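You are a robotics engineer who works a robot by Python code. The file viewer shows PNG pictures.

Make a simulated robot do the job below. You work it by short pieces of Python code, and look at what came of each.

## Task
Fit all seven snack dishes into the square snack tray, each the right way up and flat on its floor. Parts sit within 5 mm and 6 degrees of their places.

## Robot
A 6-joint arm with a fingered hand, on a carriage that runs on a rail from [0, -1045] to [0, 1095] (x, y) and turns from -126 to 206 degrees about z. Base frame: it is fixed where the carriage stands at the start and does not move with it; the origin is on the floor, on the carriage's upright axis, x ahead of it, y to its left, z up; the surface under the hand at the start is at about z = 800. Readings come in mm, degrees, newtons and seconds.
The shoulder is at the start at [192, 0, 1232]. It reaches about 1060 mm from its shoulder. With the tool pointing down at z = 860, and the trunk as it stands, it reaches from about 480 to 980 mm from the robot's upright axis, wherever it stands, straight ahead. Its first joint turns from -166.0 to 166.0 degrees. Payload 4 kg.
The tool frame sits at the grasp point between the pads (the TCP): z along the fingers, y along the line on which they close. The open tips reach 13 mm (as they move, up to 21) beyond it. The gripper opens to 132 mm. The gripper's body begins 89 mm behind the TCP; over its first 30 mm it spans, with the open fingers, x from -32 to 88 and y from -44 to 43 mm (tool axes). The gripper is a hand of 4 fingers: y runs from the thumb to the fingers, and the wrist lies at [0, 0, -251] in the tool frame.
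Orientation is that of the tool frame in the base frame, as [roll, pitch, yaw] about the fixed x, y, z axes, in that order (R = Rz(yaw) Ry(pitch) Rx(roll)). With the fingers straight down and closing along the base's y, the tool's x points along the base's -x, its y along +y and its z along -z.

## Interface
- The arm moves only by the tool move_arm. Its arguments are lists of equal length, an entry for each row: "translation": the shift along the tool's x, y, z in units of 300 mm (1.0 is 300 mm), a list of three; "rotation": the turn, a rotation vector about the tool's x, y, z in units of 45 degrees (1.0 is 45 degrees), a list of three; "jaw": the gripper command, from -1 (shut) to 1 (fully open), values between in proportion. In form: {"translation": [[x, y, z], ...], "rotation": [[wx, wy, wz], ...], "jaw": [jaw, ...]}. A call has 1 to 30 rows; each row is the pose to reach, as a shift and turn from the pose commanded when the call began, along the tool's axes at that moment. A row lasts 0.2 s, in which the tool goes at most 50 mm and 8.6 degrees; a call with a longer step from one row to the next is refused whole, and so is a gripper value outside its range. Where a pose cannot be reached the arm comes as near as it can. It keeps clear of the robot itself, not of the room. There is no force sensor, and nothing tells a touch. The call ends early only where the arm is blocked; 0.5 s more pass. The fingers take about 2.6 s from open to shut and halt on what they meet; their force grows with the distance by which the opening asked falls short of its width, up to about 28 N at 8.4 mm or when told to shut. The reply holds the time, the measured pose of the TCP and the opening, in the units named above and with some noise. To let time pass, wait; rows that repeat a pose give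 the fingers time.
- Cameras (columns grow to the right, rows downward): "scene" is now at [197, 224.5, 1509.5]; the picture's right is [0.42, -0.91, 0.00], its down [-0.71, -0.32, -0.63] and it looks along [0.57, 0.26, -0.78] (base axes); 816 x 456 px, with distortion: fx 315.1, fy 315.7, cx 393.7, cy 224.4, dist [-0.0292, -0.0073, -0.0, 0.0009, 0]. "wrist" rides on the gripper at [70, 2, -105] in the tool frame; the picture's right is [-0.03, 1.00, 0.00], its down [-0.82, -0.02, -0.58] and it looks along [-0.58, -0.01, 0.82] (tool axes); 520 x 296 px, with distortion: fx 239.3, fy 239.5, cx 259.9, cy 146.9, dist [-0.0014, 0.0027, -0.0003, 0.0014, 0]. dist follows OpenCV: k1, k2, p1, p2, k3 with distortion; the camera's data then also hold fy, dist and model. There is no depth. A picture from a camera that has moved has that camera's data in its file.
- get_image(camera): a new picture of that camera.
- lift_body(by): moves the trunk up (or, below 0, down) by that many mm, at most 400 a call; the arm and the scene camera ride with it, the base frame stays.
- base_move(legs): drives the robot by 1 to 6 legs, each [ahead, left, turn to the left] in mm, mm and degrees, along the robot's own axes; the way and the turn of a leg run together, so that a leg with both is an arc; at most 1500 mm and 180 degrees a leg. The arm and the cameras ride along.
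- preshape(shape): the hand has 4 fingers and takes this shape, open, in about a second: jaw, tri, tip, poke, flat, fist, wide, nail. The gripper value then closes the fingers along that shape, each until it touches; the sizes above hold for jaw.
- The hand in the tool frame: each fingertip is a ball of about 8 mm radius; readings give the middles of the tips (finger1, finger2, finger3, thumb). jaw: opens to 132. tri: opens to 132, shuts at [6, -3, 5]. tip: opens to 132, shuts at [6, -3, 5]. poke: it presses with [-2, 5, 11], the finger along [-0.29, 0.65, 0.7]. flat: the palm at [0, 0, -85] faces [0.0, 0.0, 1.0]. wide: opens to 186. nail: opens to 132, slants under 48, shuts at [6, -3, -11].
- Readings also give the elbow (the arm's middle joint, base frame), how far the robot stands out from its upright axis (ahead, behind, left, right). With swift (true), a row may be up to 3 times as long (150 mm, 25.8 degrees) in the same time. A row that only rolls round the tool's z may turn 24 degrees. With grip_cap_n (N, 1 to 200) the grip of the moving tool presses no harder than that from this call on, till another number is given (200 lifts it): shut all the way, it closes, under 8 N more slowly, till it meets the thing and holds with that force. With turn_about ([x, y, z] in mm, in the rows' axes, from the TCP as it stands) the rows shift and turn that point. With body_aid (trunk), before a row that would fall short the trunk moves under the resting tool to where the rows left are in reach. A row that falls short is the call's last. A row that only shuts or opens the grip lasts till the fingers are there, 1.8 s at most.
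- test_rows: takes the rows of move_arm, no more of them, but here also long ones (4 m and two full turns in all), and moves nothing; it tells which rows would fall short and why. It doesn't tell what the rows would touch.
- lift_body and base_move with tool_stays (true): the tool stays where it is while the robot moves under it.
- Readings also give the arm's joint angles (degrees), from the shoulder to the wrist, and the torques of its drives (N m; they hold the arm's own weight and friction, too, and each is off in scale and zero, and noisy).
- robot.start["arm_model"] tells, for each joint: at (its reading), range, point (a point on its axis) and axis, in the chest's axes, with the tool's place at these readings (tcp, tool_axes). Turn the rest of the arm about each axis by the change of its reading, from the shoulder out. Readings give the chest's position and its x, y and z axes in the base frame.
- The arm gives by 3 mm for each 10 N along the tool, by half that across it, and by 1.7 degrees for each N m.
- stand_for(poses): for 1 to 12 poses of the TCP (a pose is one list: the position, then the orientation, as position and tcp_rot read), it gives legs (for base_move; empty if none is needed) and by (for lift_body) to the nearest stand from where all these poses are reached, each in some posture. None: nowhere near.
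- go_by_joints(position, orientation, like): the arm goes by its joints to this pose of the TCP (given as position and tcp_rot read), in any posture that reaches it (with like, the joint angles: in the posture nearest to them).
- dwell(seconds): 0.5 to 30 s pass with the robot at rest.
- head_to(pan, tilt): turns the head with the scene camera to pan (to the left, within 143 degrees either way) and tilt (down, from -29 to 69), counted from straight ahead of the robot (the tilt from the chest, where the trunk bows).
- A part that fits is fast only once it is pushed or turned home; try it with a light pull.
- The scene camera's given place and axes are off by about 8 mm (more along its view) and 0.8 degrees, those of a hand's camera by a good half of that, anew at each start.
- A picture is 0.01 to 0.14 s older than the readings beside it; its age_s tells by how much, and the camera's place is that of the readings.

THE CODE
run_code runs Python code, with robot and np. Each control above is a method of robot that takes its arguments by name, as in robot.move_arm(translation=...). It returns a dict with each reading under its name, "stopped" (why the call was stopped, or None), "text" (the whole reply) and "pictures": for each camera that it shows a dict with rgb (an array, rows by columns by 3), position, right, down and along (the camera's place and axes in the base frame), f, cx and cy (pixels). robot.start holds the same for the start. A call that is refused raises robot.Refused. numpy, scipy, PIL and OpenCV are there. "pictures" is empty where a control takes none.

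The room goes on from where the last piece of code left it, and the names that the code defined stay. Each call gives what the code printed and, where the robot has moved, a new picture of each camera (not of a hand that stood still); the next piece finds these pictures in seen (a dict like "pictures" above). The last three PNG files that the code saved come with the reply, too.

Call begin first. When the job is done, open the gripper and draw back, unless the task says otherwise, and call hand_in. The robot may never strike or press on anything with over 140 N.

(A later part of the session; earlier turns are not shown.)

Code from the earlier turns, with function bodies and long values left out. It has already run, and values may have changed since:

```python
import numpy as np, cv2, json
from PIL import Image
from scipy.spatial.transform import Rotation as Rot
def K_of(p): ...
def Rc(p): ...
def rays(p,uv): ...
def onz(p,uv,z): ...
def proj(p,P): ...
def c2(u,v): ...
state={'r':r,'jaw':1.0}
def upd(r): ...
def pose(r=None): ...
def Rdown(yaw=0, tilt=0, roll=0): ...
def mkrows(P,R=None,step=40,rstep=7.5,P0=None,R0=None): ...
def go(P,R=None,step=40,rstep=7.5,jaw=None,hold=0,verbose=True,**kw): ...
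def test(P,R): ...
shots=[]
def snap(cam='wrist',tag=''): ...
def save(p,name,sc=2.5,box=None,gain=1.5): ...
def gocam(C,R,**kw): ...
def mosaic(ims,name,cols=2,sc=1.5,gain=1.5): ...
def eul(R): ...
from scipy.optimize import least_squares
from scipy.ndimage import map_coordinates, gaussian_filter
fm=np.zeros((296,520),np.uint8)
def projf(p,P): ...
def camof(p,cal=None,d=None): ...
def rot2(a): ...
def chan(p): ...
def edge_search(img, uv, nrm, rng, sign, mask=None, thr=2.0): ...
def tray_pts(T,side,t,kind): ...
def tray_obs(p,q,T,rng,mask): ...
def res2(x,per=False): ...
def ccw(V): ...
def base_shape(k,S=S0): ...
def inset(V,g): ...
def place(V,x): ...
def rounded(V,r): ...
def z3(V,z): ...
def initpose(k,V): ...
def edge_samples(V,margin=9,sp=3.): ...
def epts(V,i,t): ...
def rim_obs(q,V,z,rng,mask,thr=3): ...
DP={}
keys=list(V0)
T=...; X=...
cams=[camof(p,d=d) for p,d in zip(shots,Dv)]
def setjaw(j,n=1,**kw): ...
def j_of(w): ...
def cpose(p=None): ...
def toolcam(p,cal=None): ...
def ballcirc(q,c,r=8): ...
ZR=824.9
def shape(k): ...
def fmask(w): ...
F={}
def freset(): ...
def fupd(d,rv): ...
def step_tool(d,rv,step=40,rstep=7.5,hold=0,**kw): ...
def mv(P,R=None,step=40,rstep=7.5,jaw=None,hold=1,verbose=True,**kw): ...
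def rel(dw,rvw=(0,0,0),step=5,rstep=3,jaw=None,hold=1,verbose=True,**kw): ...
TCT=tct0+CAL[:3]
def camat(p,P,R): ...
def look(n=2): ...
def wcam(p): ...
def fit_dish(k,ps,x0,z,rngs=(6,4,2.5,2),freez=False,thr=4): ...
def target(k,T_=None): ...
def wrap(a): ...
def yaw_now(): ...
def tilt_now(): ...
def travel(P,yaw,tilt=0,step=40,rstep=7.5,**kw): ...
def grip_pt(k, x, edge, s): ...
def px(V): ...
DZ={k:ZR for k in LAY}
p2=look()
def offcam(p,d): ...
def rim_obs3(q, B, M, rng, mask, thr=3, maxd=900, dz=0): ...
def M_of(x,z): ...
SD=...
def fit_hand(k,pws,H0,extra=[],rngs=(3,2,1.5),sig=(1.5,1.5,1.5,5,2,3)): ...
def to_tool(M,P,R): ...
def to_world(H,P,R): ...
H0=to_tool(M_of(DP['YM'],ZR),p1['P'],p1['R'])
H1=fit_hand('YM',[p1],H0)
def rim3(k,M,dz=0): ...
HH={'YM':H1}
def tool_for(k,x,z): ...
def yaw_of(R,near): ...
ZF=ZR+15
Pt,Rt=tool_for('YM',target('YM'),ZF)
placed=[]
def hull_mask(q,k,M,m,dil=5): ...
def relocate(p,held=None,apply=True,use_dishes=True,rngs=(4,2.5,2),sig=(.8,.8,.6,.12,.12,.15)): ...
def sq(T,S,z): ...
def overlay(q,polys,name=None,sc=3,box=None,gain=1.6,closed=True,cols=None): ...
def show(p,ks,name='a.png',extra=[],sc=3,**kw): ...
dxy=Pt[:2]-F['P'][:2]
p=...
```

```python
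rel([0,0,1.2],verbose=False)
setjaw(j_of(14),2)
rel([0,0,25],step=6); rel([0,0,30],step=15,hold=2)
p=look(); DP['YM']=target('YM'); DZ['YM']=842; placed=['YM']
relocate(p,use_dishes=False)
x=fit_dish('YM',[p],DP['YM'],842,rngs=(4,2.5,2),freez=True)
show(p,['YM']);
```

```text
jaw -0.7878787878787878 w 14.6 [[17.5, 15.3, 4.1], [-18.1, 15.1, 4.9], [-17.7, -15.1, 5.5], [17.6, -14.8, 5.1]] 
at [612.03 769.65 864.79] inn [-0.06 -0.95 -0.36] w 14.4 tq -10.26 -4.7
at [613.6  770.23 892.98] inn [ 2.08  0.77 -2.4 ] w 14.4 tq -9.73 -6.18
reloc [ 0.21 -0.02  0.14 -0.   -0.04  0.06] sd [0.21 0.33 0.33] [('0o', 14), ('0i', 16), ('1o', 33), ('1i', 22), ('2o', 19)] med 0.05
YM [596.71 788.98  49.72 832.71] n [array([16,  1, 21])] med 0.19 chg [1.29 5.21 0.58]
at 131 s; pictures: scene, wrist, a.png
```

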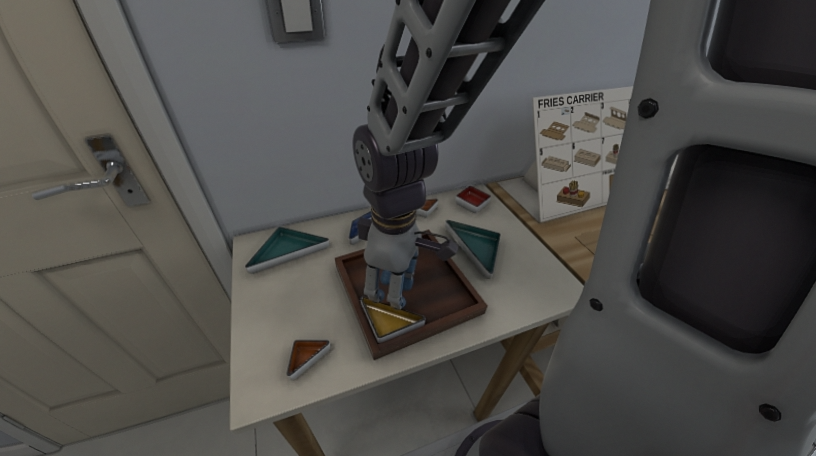

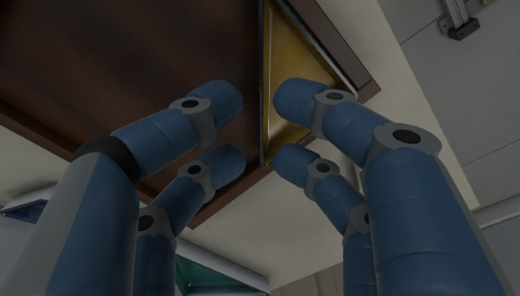

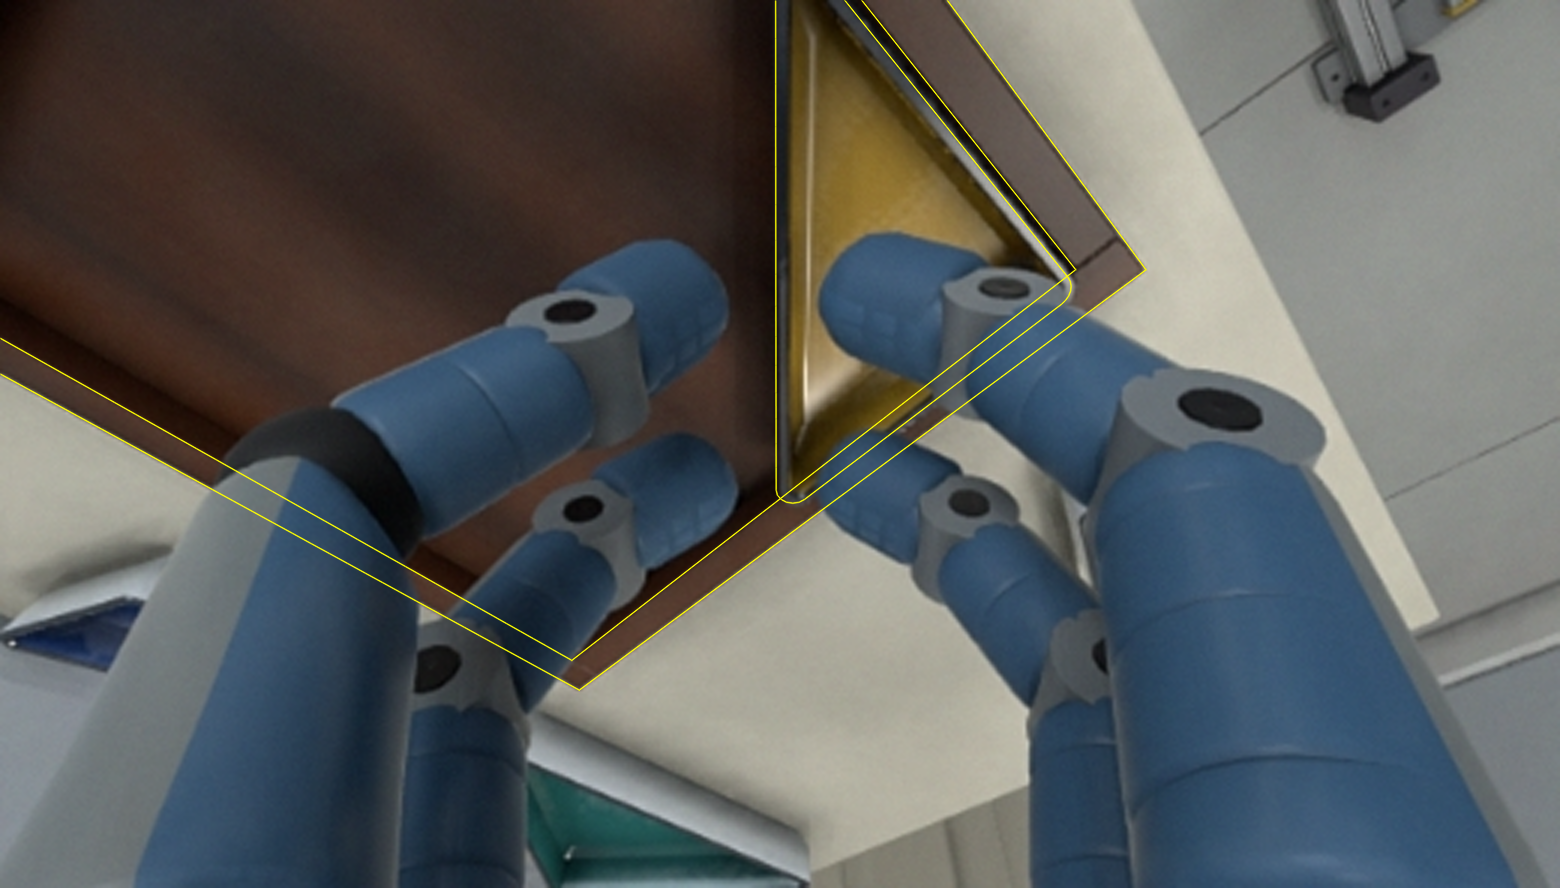

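```python
def cchan(p,k):
    key='c'+k[0]
    if key not in p:
        im=gaussian_filter(p['rgb'].astype(float),(.6,.6,0)); R_,G_,B_=im[...,0],im[...,1],im[...,2]
        a,b={'Y':((R_+G_)/2,B_),'R':(R_,(G_+B_)/2),'O':(R_,B_),'G':((G_+B_)/2,R_),'B':(B_,R_)}[k[0]]
        p[key]=100*(a-b)/(a+b+25)
    return p[key]
def inner_obs(q,p,k,M,rng,mask,tw,thr=2.5,maxd=400):
    B=inset(shape(k),tw); t_,R_=M; i,t=edge_samples(B,margin=6); P=z3(epts(B,i,t),0)@R_.T+t_
    E=np.roll(B,-1,0)-B; E/=np.linalg.norm(E,axis=1)[:,None]; e=z3(E[i],0)@R_.T; n=z3(np.c_[E[i][:,1],-E[i][:,0]],0)@R_.T
    good=(P-q['position'])@q['along']>30
    if good.sum()<6: return None
    i,t,P,e,n=i[good],t[good],P[good],e[good],n[good]
    uv=projf(q,P); tg=projf(q,P+e)-uv; tg/=np.linalg.norm(tg,axis=1)[:,None]
    nr=np.c_[-tg[:,1],tg[:,0]]; nr*=np.sign(((projf(q,P+n)-uv)*nr).sum(1))[:,None]
    o,ok=edge_search(cchan(p,k),uv,nr,rng,-1,mask,thr=thr)
    ok&=np.linalg.norm(P-q['position'],axis=1)<maxd
    if ok.sum()<4: return None
    return z3(epts(B,i[ok],t[ok]),0),o[ok],nr[ok],i[ok],n[ok]@R_
for v in range(19,26):
    k=shots[v]['tag']; q=cams[v]; M=M_of(X[keys.index(k)],ZR); ob=inner_obs(q,shots[v],k,M,3,fm,3.)
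    P=ob[0]@M[1].T+M[0]; sc_=((projf(q,P+ob[4]@M[1].T)-projf(q,P))*ob[2]).sum(1); tw=3-((ob[1]-projf(q,P))*ob[2]).sum(1)/sc_
    print(k,[(int((ob[3]==e).sum()),round(float(np.median(tw[ob[3]==e])),2)) for e in np.unique(ob[3])])
travel([690,722,960],0,20,jaw=1)
R=Rdown(0,30); mv(np.array([650,722,1075])-R@TCT,R,hold=6)
p=look(); relocate(p,use_dishes=False); show(p,['YM']);
```

```text
OB [(21, 2.51), (14, 2.46), (14, 2.56)]
YM [(36, 1.96), (24, 2.46), (24, 3.02)]
GB [(50, 3.12), (34, 2.12), (38, 3.18)]
BP [(23, 2.9), (15, 2.25), (22, 4.46), (11, 2.64)]
OA [(20, 2.25), (14, 3.01), (14, 3.03)]
RS [(16, 2.86), (16, 2.64), (16, 2.7), (16, 2.29)]
GA [(53, 2.22), (36, 2.0), (38, 1.91)]
at [690.05 721.38 960.42] err [ 0.05 -0.62  0.42] rot 0.09 w 132.0 tq -16.6 t 134.3
joints [0.5, 18.2, 0.0, 114.4, -0.1, 67.4, -90.5]
at [655.76 718.98 955.85] err [-0.35 -0.28  0.05] rot 0.11 w 132.0 tq -17.42 t 136.0
reloc [-0.8  -0.29  0.34 -0.08 -0.    0.07] sd [0.29 0.34 0.11] [('0o', 60), ('0i', 60), ('1o', 52), ('1i', 32), ('2o', 60), ('2i', 32), ('3o', 60), ('3i', 60)] med 0.06
at 136 s; pictures: scene, wrist, a.png
```

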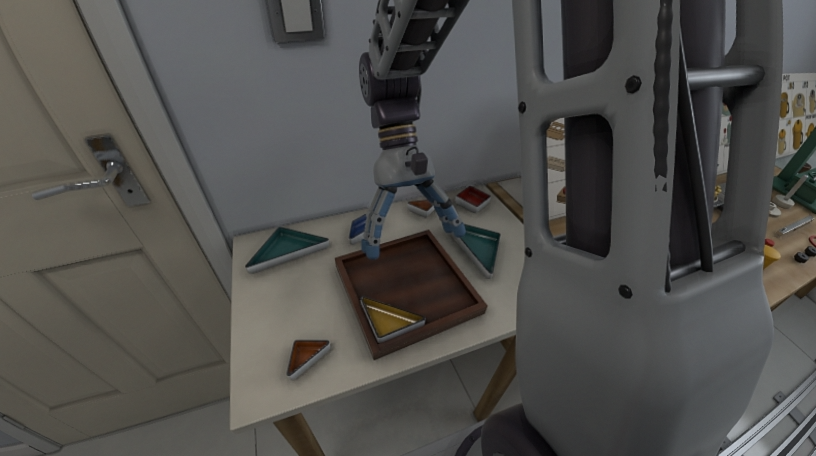

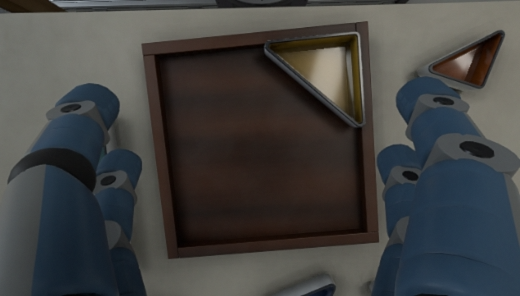

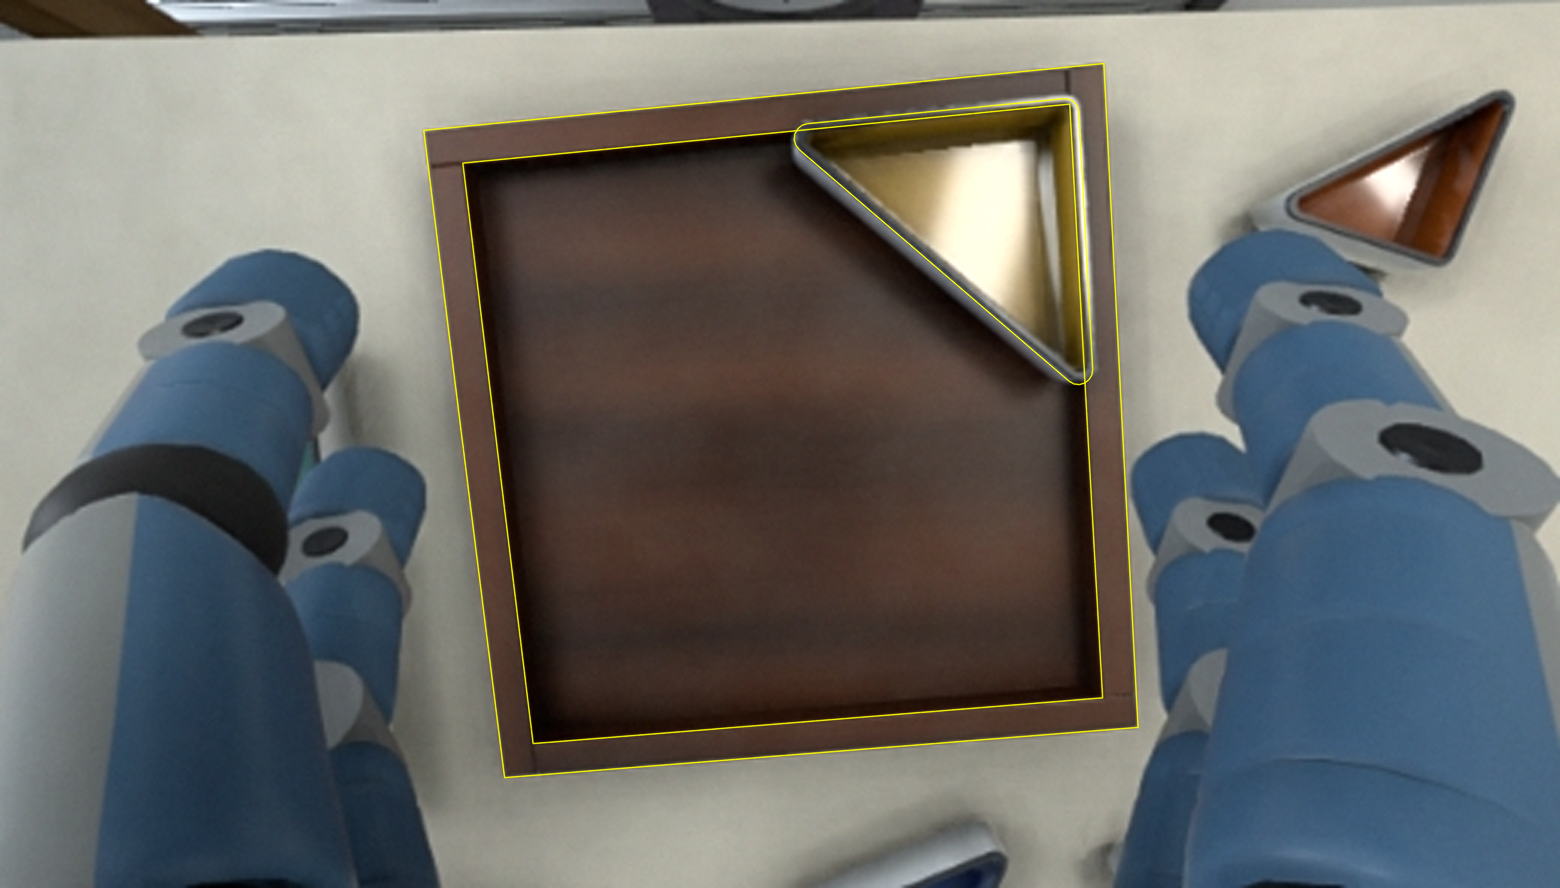

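```python
TW=2.55
def fit_in(k,ps,x0,z,rngs=(4,2.5,2),freez=False,outer=False,verbose=True):
    x=np.r_[x0[:3],z]
    for rng in rngs:
        OB=[(wcam(p),inner_obs(wcam(p),p,k,M_of(x,x[3]),rng,p['mask'],TW),.8) for p in ps]
        if outer: OB+=[(wcam(p),rim_obs3(wcam(p),shape(k),M_of(x,x[3]),rng,p['mask'],thr=5),1) for p in ps]
        OB=[o for o in OB if o[1] is not None]; xp=x.copy()
        def rs(y):
            t_,R_=M_of(y,y[3])
            return np.concatenate([((projf(q,o[0]@R_.T+t_)-o[1])*o[2]).sum(1)*w for q,o,w in OB]+[(y[:3]-xp[:3])/10,[(y[3]-z)/(5 if freez else .01)]])
        f=least_squares(rs,x,loss='soft_l1',f_scale=.4); x=f.x
    if verbose: print(k,x,'n',[np.bincount(o[1][3],minlength=len(shape(k))) for o in OB],'med %.2f'%np.median(np.abs(f.fun)),'chg',x[:3]-x0[:3])
    return x
x=fit_in('YM',[p],DP['YM'],842); fit_in('YM',[p],DP['YM'],842,freez=True); DP['YM']=x[:3]
def yaw_now():
    x=F['R'][:,1]; y=np.degrees(np.arctan2(x[1],x[0]))-90
    j=state['r']['joint angles']; y0=-90-j[6]-j[0]-j[4]
    return y0+wrap(y-y0)
def pinch1(g,z,yaw,tilt=35):
    R=Rdown(yaw,tilt); return np.r_[g,z]-R@np.array([-18,0,5.]),R
g,az=grip_pt('OA',DP['OA'],2,-10.2); print(g,az)
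yaw=wrap(az-180); P,R=pinch1(g,818.5,yaw); print(P,yaw)
travel([700,660,930],80,35,jaw=j_of(12))
travel([840,570,910],100,35)
travel(P+[0,0,55],yaw,35,hold=2)
p=look(); x=fit_in('OA',[p],DP['OA'],ZR,outer=True); show(p,['OA','RS','GA']);
```

```text
YM [594.64 784.03  49.3  842.  ] n [array([33, 24, 24])] med 0.21 chg [-0.78  0.27  0.15]
YM [593.69 785.    49.37 839.16] n [array([28, 24, 24])] med 0.09 chg [-1.73  1.23  0.22]
[867.93 573.74] -54.37052759148153
[874.85 564.08 832.92] 125.6294724085185
at [699.54 660.15 930.18] err [-0.46  0.15  0.18] rot 0.13 w 12.0 tq -16.22 t 139.9
joints [-10.4, 19.5, 0.0, 124.9, -39.8, 56.7, -131.1]
at [841.46 570.19 909.94] err [ 1.46  0.19 -0.06] rot 0.23 w 12.0 tq -21.34 t 141.3
joints [1.4, 29.7, 0.0, 110.7, -52.0, 45.3, -151.5]
at [874.87 564.   887.38] err [ 0.02 -0.09 -0.54] rot 0.16 w 12.0 tq -20.88 t 143.2
joints [5.0, 29.9, 0.0, 115.7, -70.2, 27.6, -158.6]
OA [884.42 586.41  80.71 824.9 ] n [array([ 8,  3, 15]), array([ 8,  5, 16])] med 0.12 chg [-0.02  0.02  0.08]
at 143 s; pictures: scene, wrist, a.png
```

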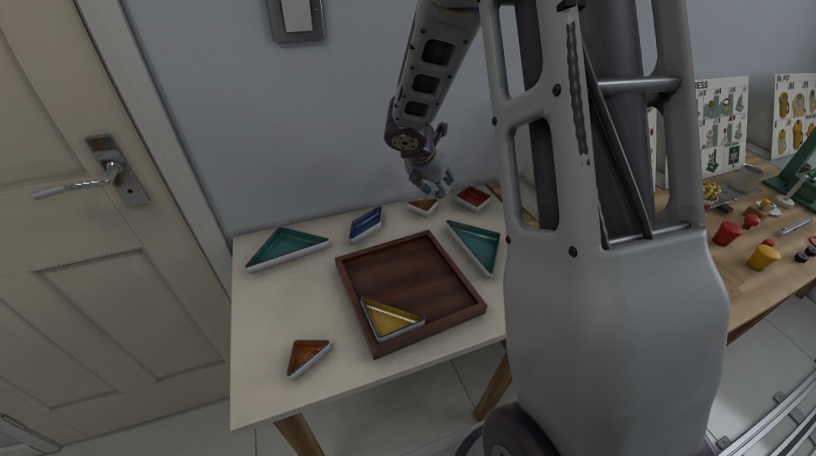

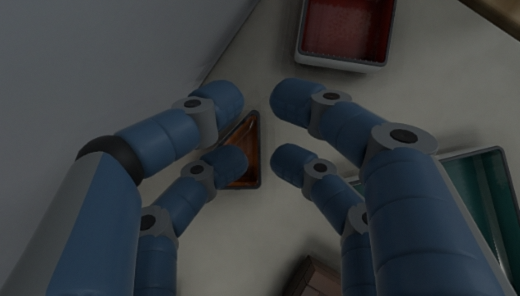

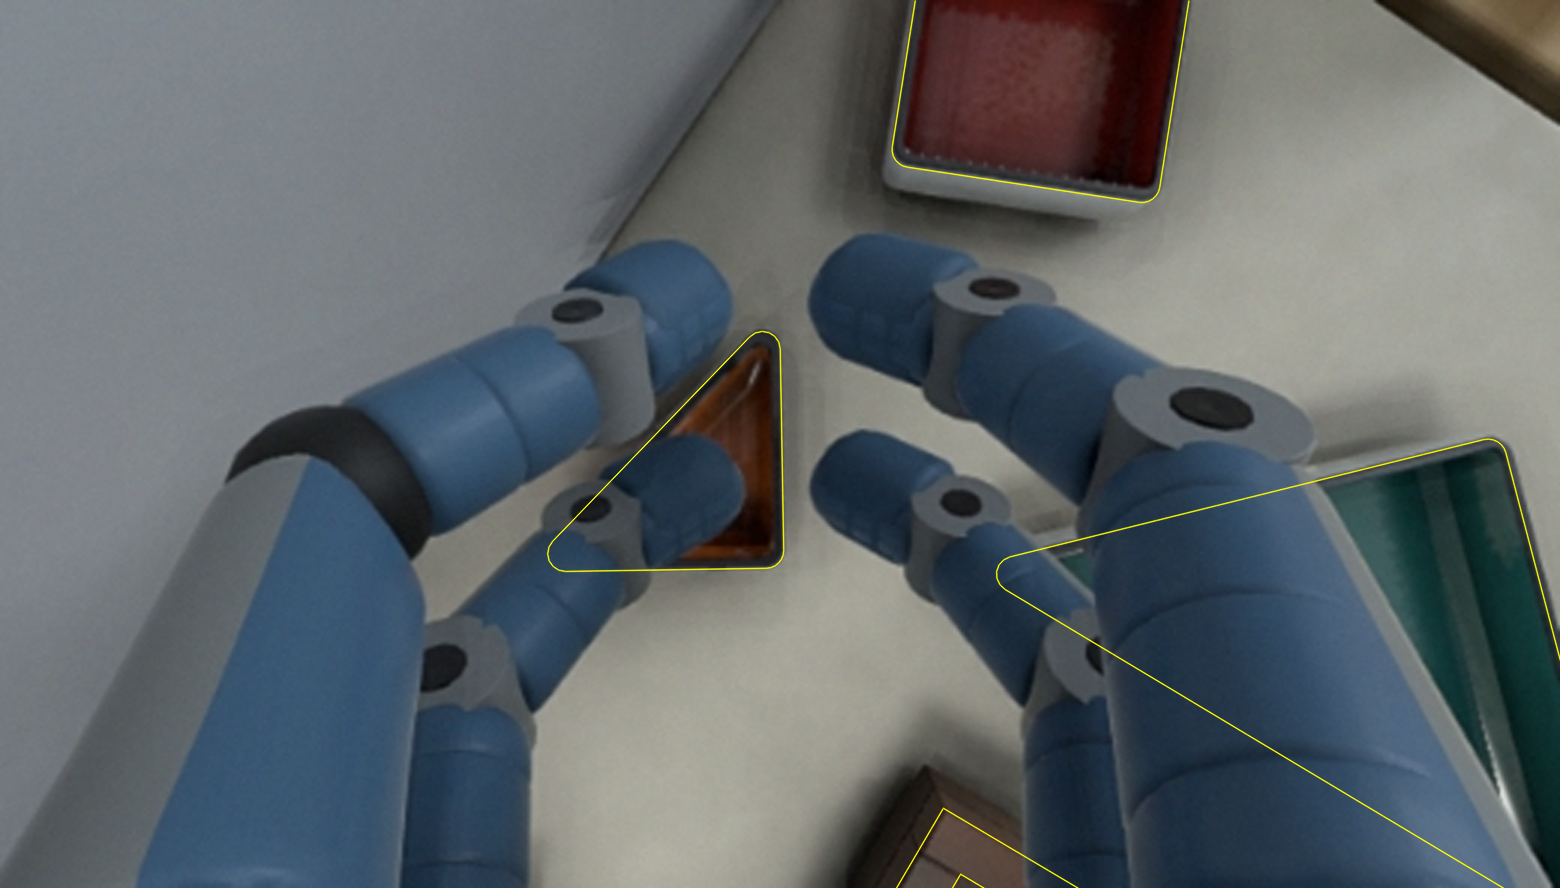

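```python
q=toolcam(p)
def tri2(u1,u2):
    d1,d2=rays(q,[u1,u2]); A=np.c_[d1,-d2]; s_=np.linalg.lstsq(A,np.array([36.,0,0]),rcond=None)[0]; return q['position']+d1*s_[0],q['position']+d2*s_[1]
c3=lambda u,v:((u+.5)/3-.5,(v+.5)/3-.5)
print(tri2(c3(577,311),c3(590,509))); print(tri2(c3(993,288),c3(960,502))); print(tri2(c3(1211,407),c3(1108,652)))
mv(P+[0,0,16],R,step=10,hold=2)
p=look(); x=fit_in('OA',[p],DP['OA'],ZR,outer=True); show(p,['OA'],sc=5,box=[130,60,400,240]);
ps=snap('scene'); save(ps,'b.png',10,box=[380,160,480,230])
```

```text
(array([ 22.9 , -26.75,  -5.79]), array([-12.62, -30.75,  -6.83]))
(array([ 27.57,  29.97, -11.62]), array([ -8.43,  30.06, -11.65]))
(array([ 28.23,  42.79, -42.53]), array([ -7.74,  41.92, -41.91]))
at [874.76 564.1  849.  ] err [-0.09  0.02  0.08] rot 0.11 w 12.0 tq -22.23 t 144.6
OA [883.68 586.92  80.71 824.9 ] n [array([ 0,  4, 15]), array([ 1,  7, 16])] med 0.27 chg [-0.76  0.53  0.08]
at 145 s; pictures: scene, wrist, a.png, b.png
```

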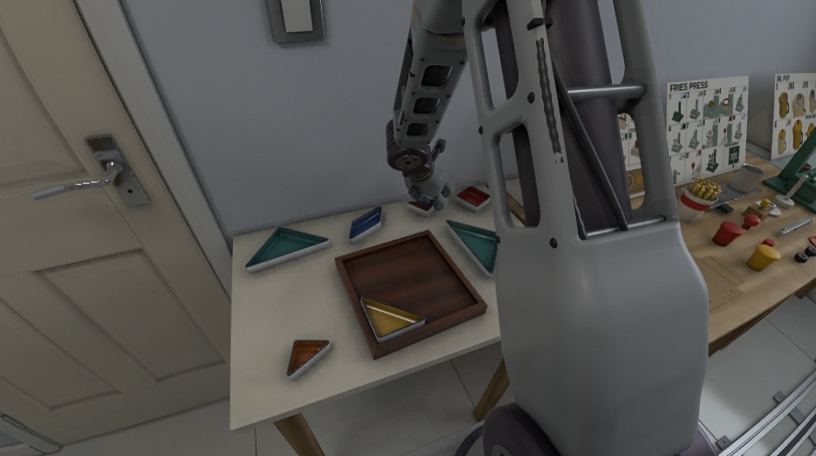

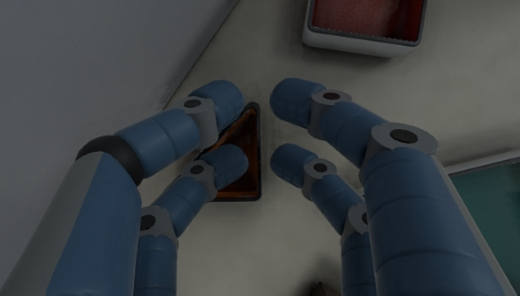

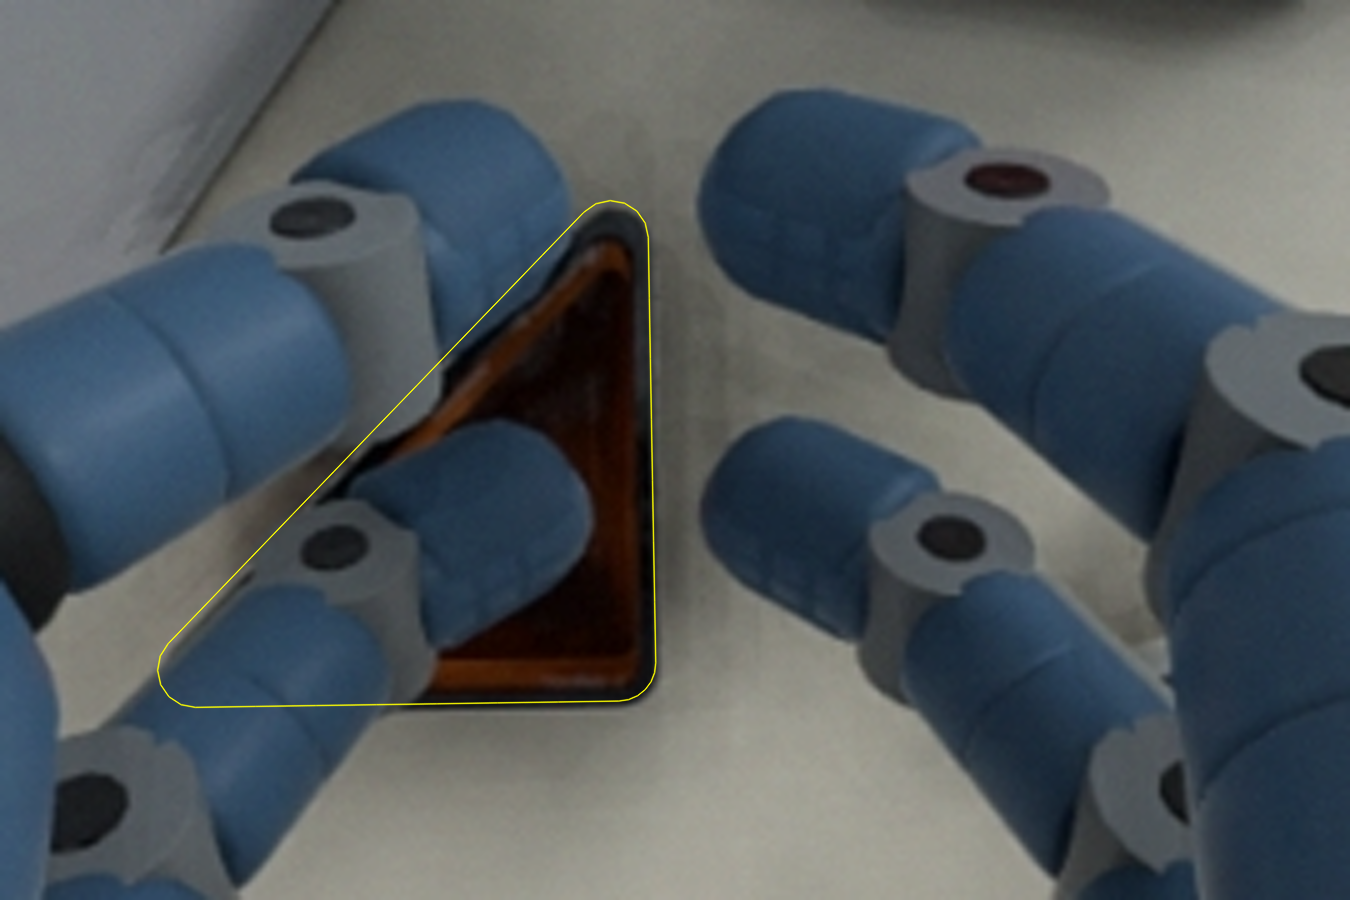

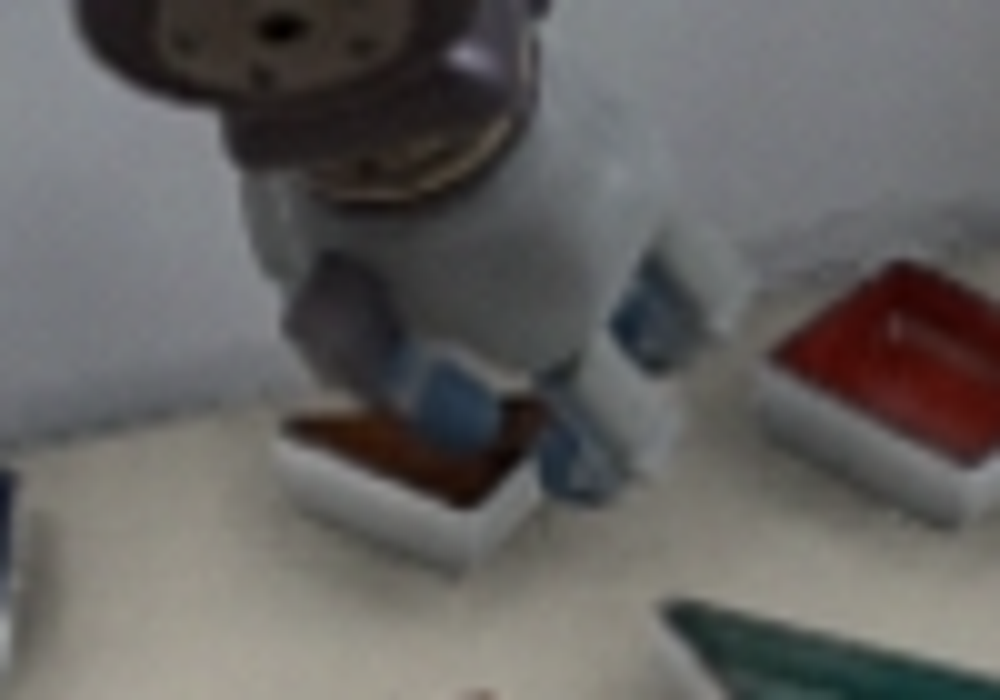

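```python
DP['OA']=x[:3]
g,az=grip_pt('OA',DP['OA'],2,-10.2); P,R=pinch1(g,818.5,wrap(az-180))
mv(P,R,step=4,hold=2)
p0=look(); x=fit_in('OA',[p0],DP['OA'],ZR,outer=True); DP['OA']=x[:3]
i0=show(p0,['OA'],None,sc=4,box=[130,60,400,240])
setjaw(-1,2)
p1=look(); x=fit_in('OA',[p1],DP['OA'],ZR,outer=True); DP['OA']=x[:3]
i1=show(p1,['OA'],None,sc=4,box=[130,60,400,240])
HH['OA']=to_tool(M_of(DP['OA'],ZR),p1['P'],p1['R'])
rel([0,0,15],step=5,hold=2)
p2=look(); i2=overlay(toolcam(p2),[rim3('OA',HH['OA'])],sc=4,box=[130,60,400,240])
mosaic([i0,i1,i2],'a.png',2,.85,1)
ps=snap('scene'); M=to_world(HH['OA'],p2['P'],p2['R'])
overlay(offcam(ps,SD),[rim3('OA',M),rim3('OA',M,-22)],'b.png',sc=10,box=[380,160,480,230]);
```

```text
at [873.96 564.55 832.88] err [-0.16 -0.05 -0.04] rot 0.12 w 12.0 tq -22.92 t 146.0
OA [883.95 586.88  80.73 824.9 ] n [array([ 0,  6, 14]), array([ 0,  7, 16])] med 0.27 chg [ 0.27 -0.03  0.02]
jaw -1 w 0.0 [[18.4, 4.6, 3.7], [-18.4, 7.5, 4.8], [-18.5, -7.0, 4.5], [18.0, -4.6, 3.3]] 
OA [883.05 586.94  79.83 824.9 ] n [array([0, 4, 6]), array([0, 5, 6])] med 0.24 chg [-0.89  0.06 -0.9 ]
at [873.72 564.73 848.04] inn [-0.97  0.75  0.65] w 0.0 tq -21.57 -6.85
at 148 s; pictures: scene, wrist, a.png, b.png
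```

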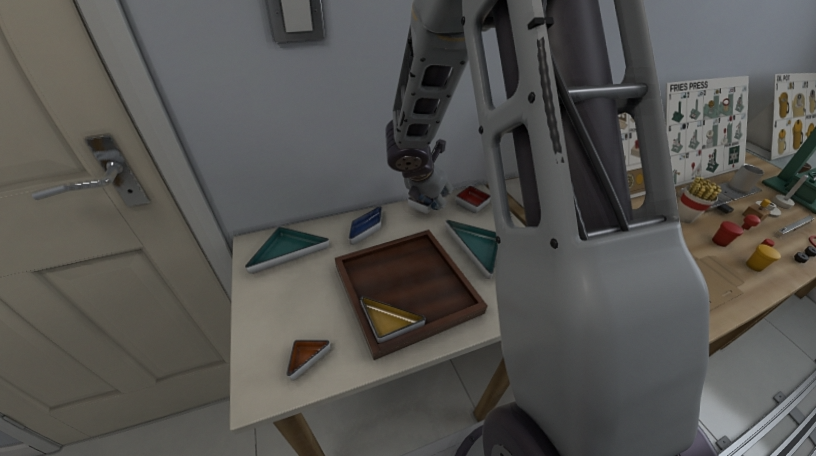

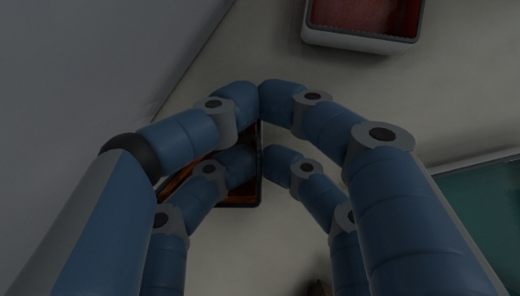

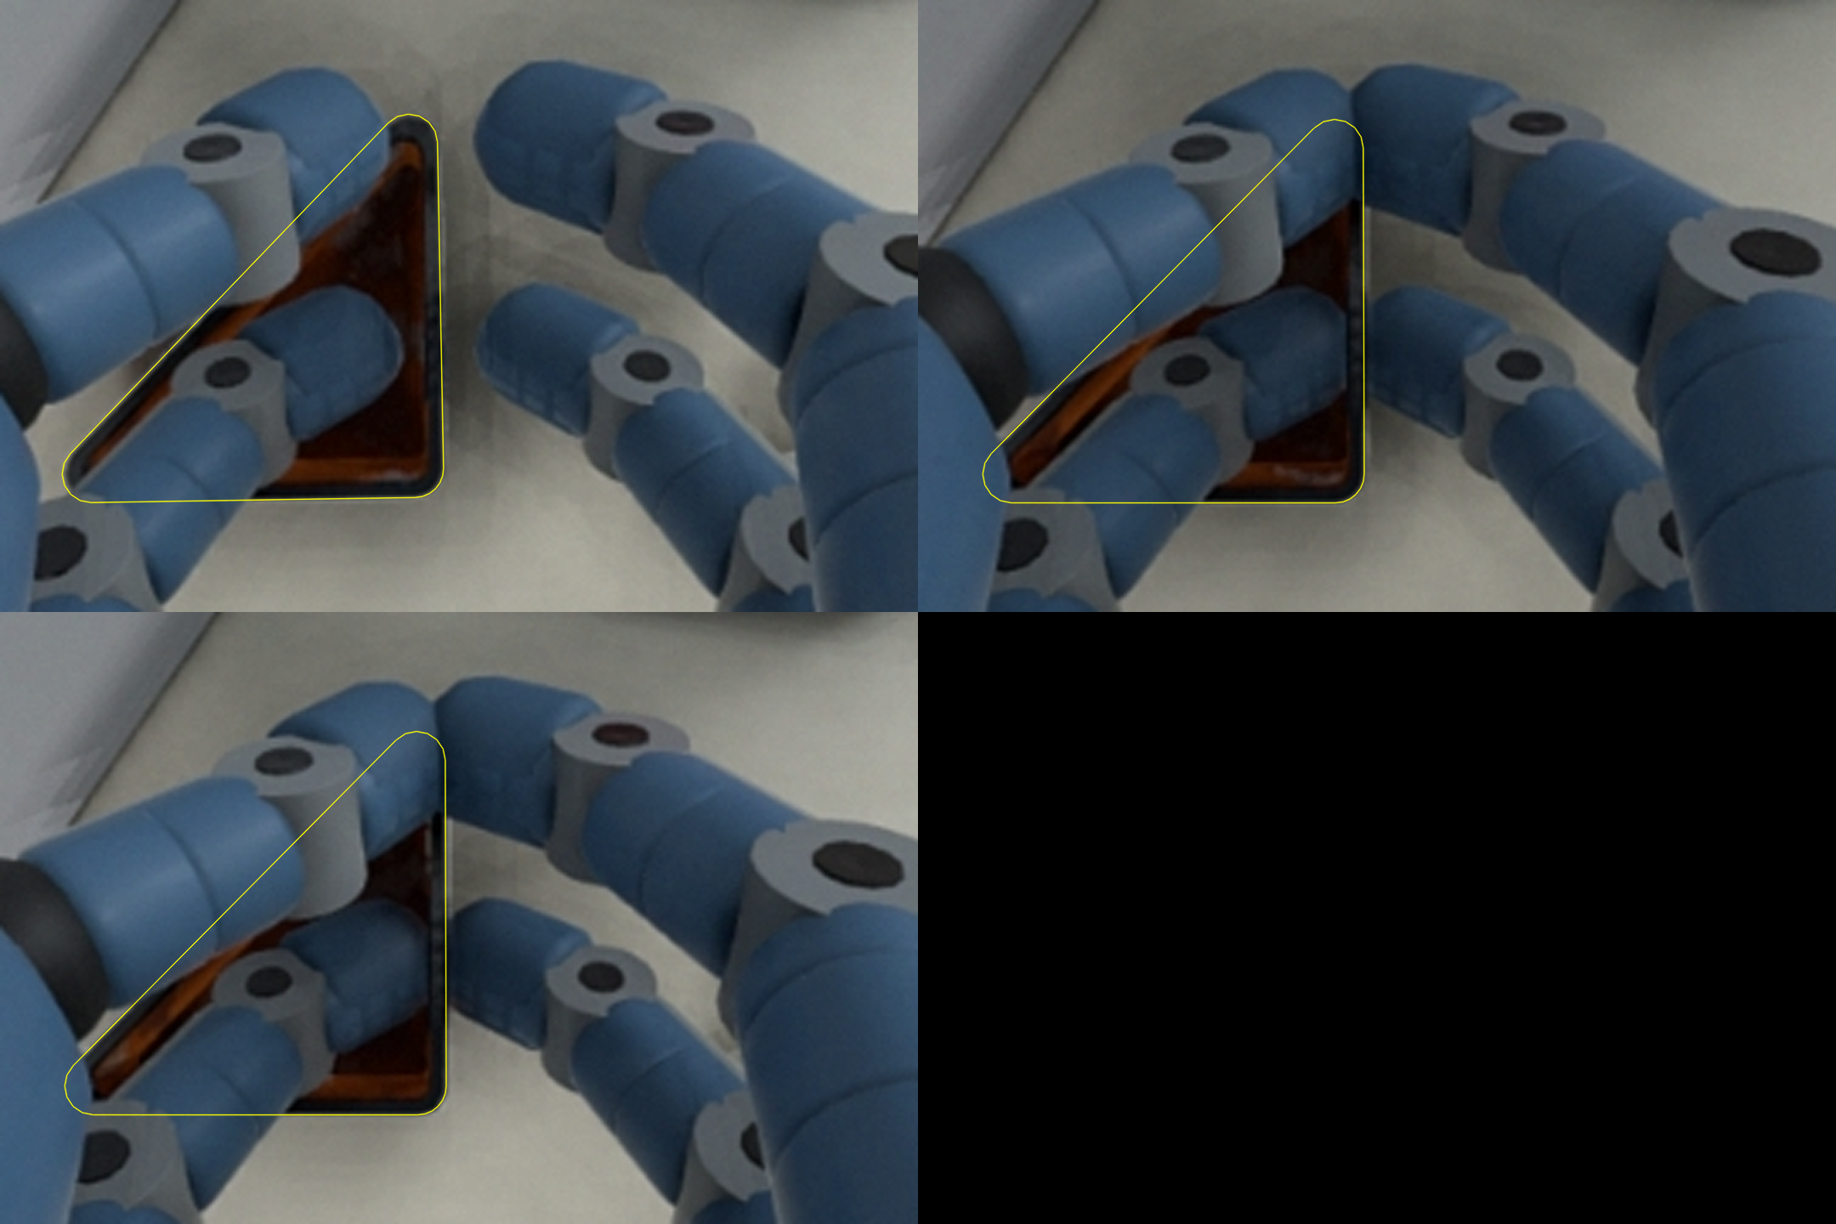

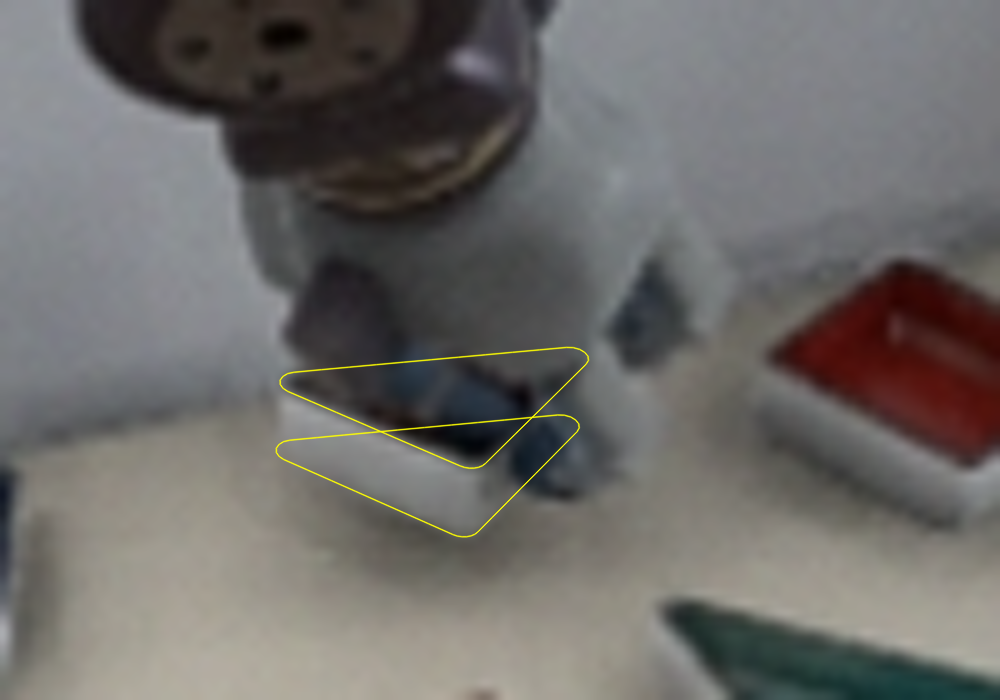

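```python
ZF=841.5
k='OA'; Pt,Rt=tool_for(k,target(k),ZF); yw=yaw_of(Rt,-41); print(Pt,yw)
rel([0,0,50],step=15)
travel([840,575,905],100,35,step=30)
travel([700,660,905],80,35,step=30)
travel([640,660,905],yw,35,step=30)
mv(Pt+[5,2,28],Rt,step=15,hold=2)
p=look(); relocate(p,k,use_dishes=False)
i1=show(p,['YM'],None,extra=[rim3(k,to_world(HH[k],p['P'],p['R'])),rim3(k,M_of(target(k),ZF))]); Image.fromarray(i1).save('a.png')
```

```text
[590.49 689.92 849.48] -40.019329531103665
at [873.73 564.96 898.2 ] inn [0.03 0.82 0.59] w 0.0 tq -20.0 -7.74
at [839.69 574.88 904.88] err [-0.31 -0.12 -0.12] rot 0.28 w 0.0 tq -21.81 t 151.0
joints [1.1, 29.9, 0.0, 111.4, -52.4, 44.6, -150.9]
at [700.1  659.39 904.91] err [ 0.1  -0.61 -0.09] rot 0.15 w 0.0 tq -16.68 t 152.8
joints [-10.2, 22.2, 0.0, 126.0, -41.9, 53.6, -128.0]
at [639.2  660.24 905.11] err [-0.8   0.24  0.11] rot 0.19 w 0.0 tq -18.66 t 158.3
joints [19.3, 26.3, 0.0, 118.3, 12.4, 69.0, -77.4]
at [595.28 691.95 877.35] err [-0.21  0.03 -0.13] rot 0.13 w 0.0 tq -16.66 t 159.8
reloc [-0.96  0.2  -0.66 -0.01 -0.01  0.08] sd [0.26 0.26 0.19] [('0i', 4), ('1o', 32), ('1i', 17), ('2o', 20), ('3o', 10), ('3i', 17)] med 0.08
at 160 s; pictures: scene, wrist, a.png
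```

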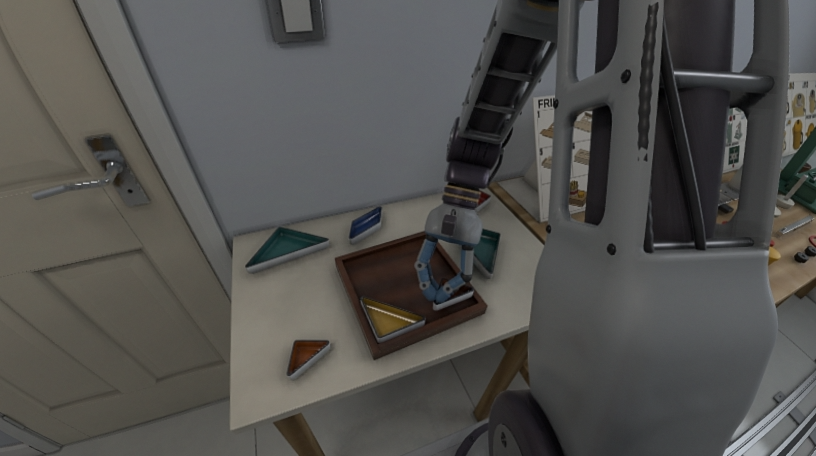

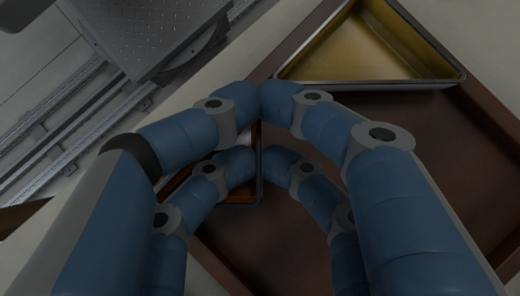

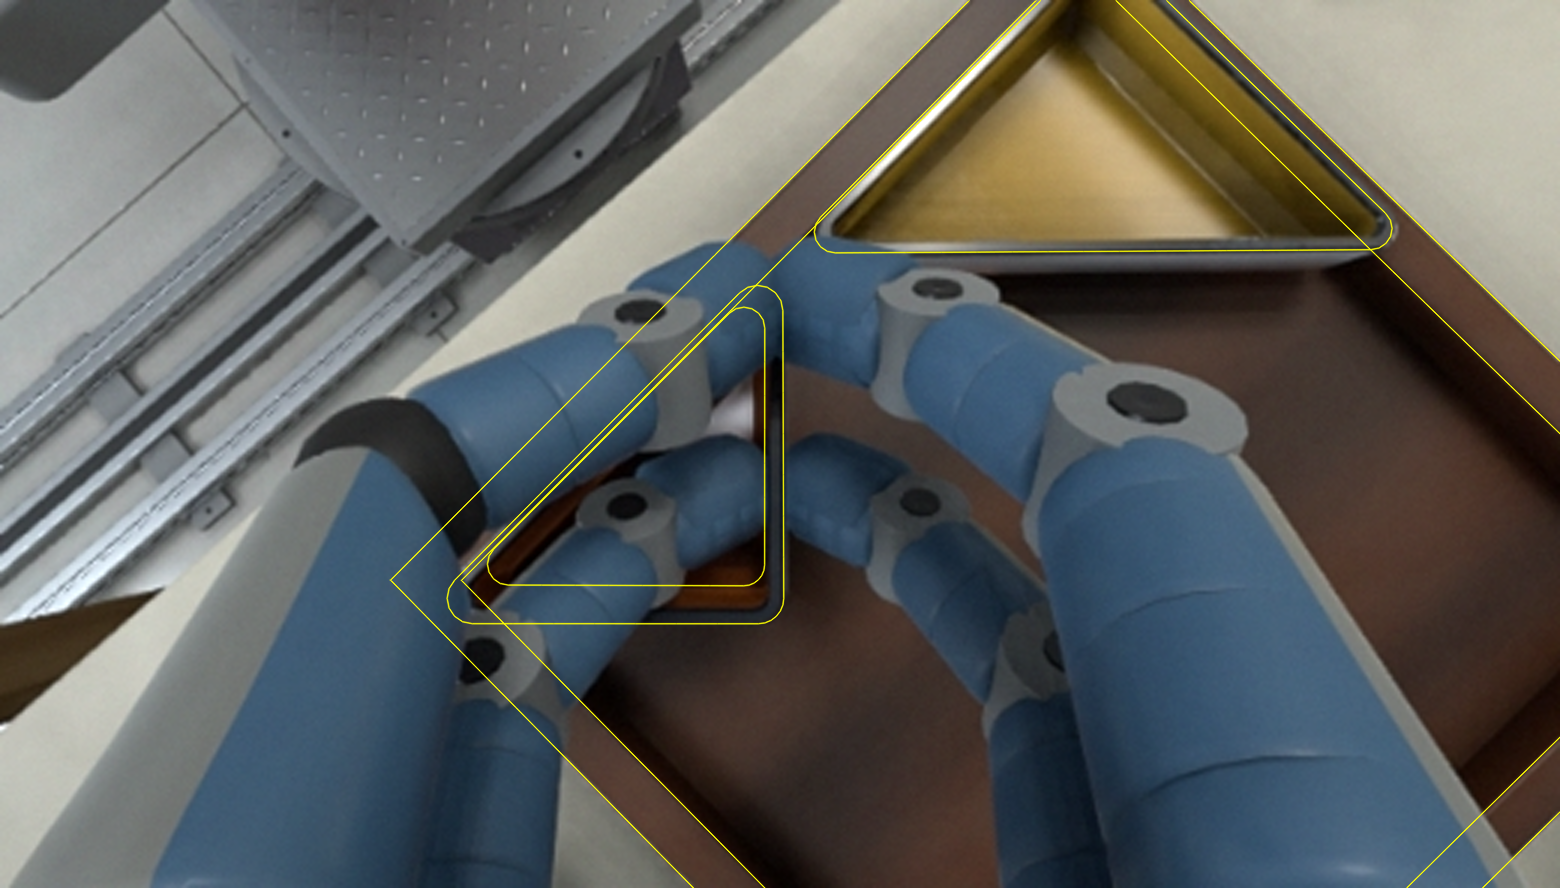

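```python
bx=[140,100,300,220]
i1=overlay(toolcam(p2),[rim3(k,HH[k])],sc=6,box=bx,gain=2.5); i2=overlay(toolcam(p),[rim3(k,HH[k])],sc=6,box=bx,gain=2.5)
mosaic([i1,i2],'a.png',2,1,1)
ps=snap('scene'); M=to_world(HH[k],p['P'],p['R'])
overlay(offcam(ps,SD),[rim3(k,M),rim3(k,M,-22),sq(T,T[3],T[5])],'b.png',sc=12,box=[400,260,500,330],gain=2);
```

```text
at 160 s; pictures: a.png, b.png
```

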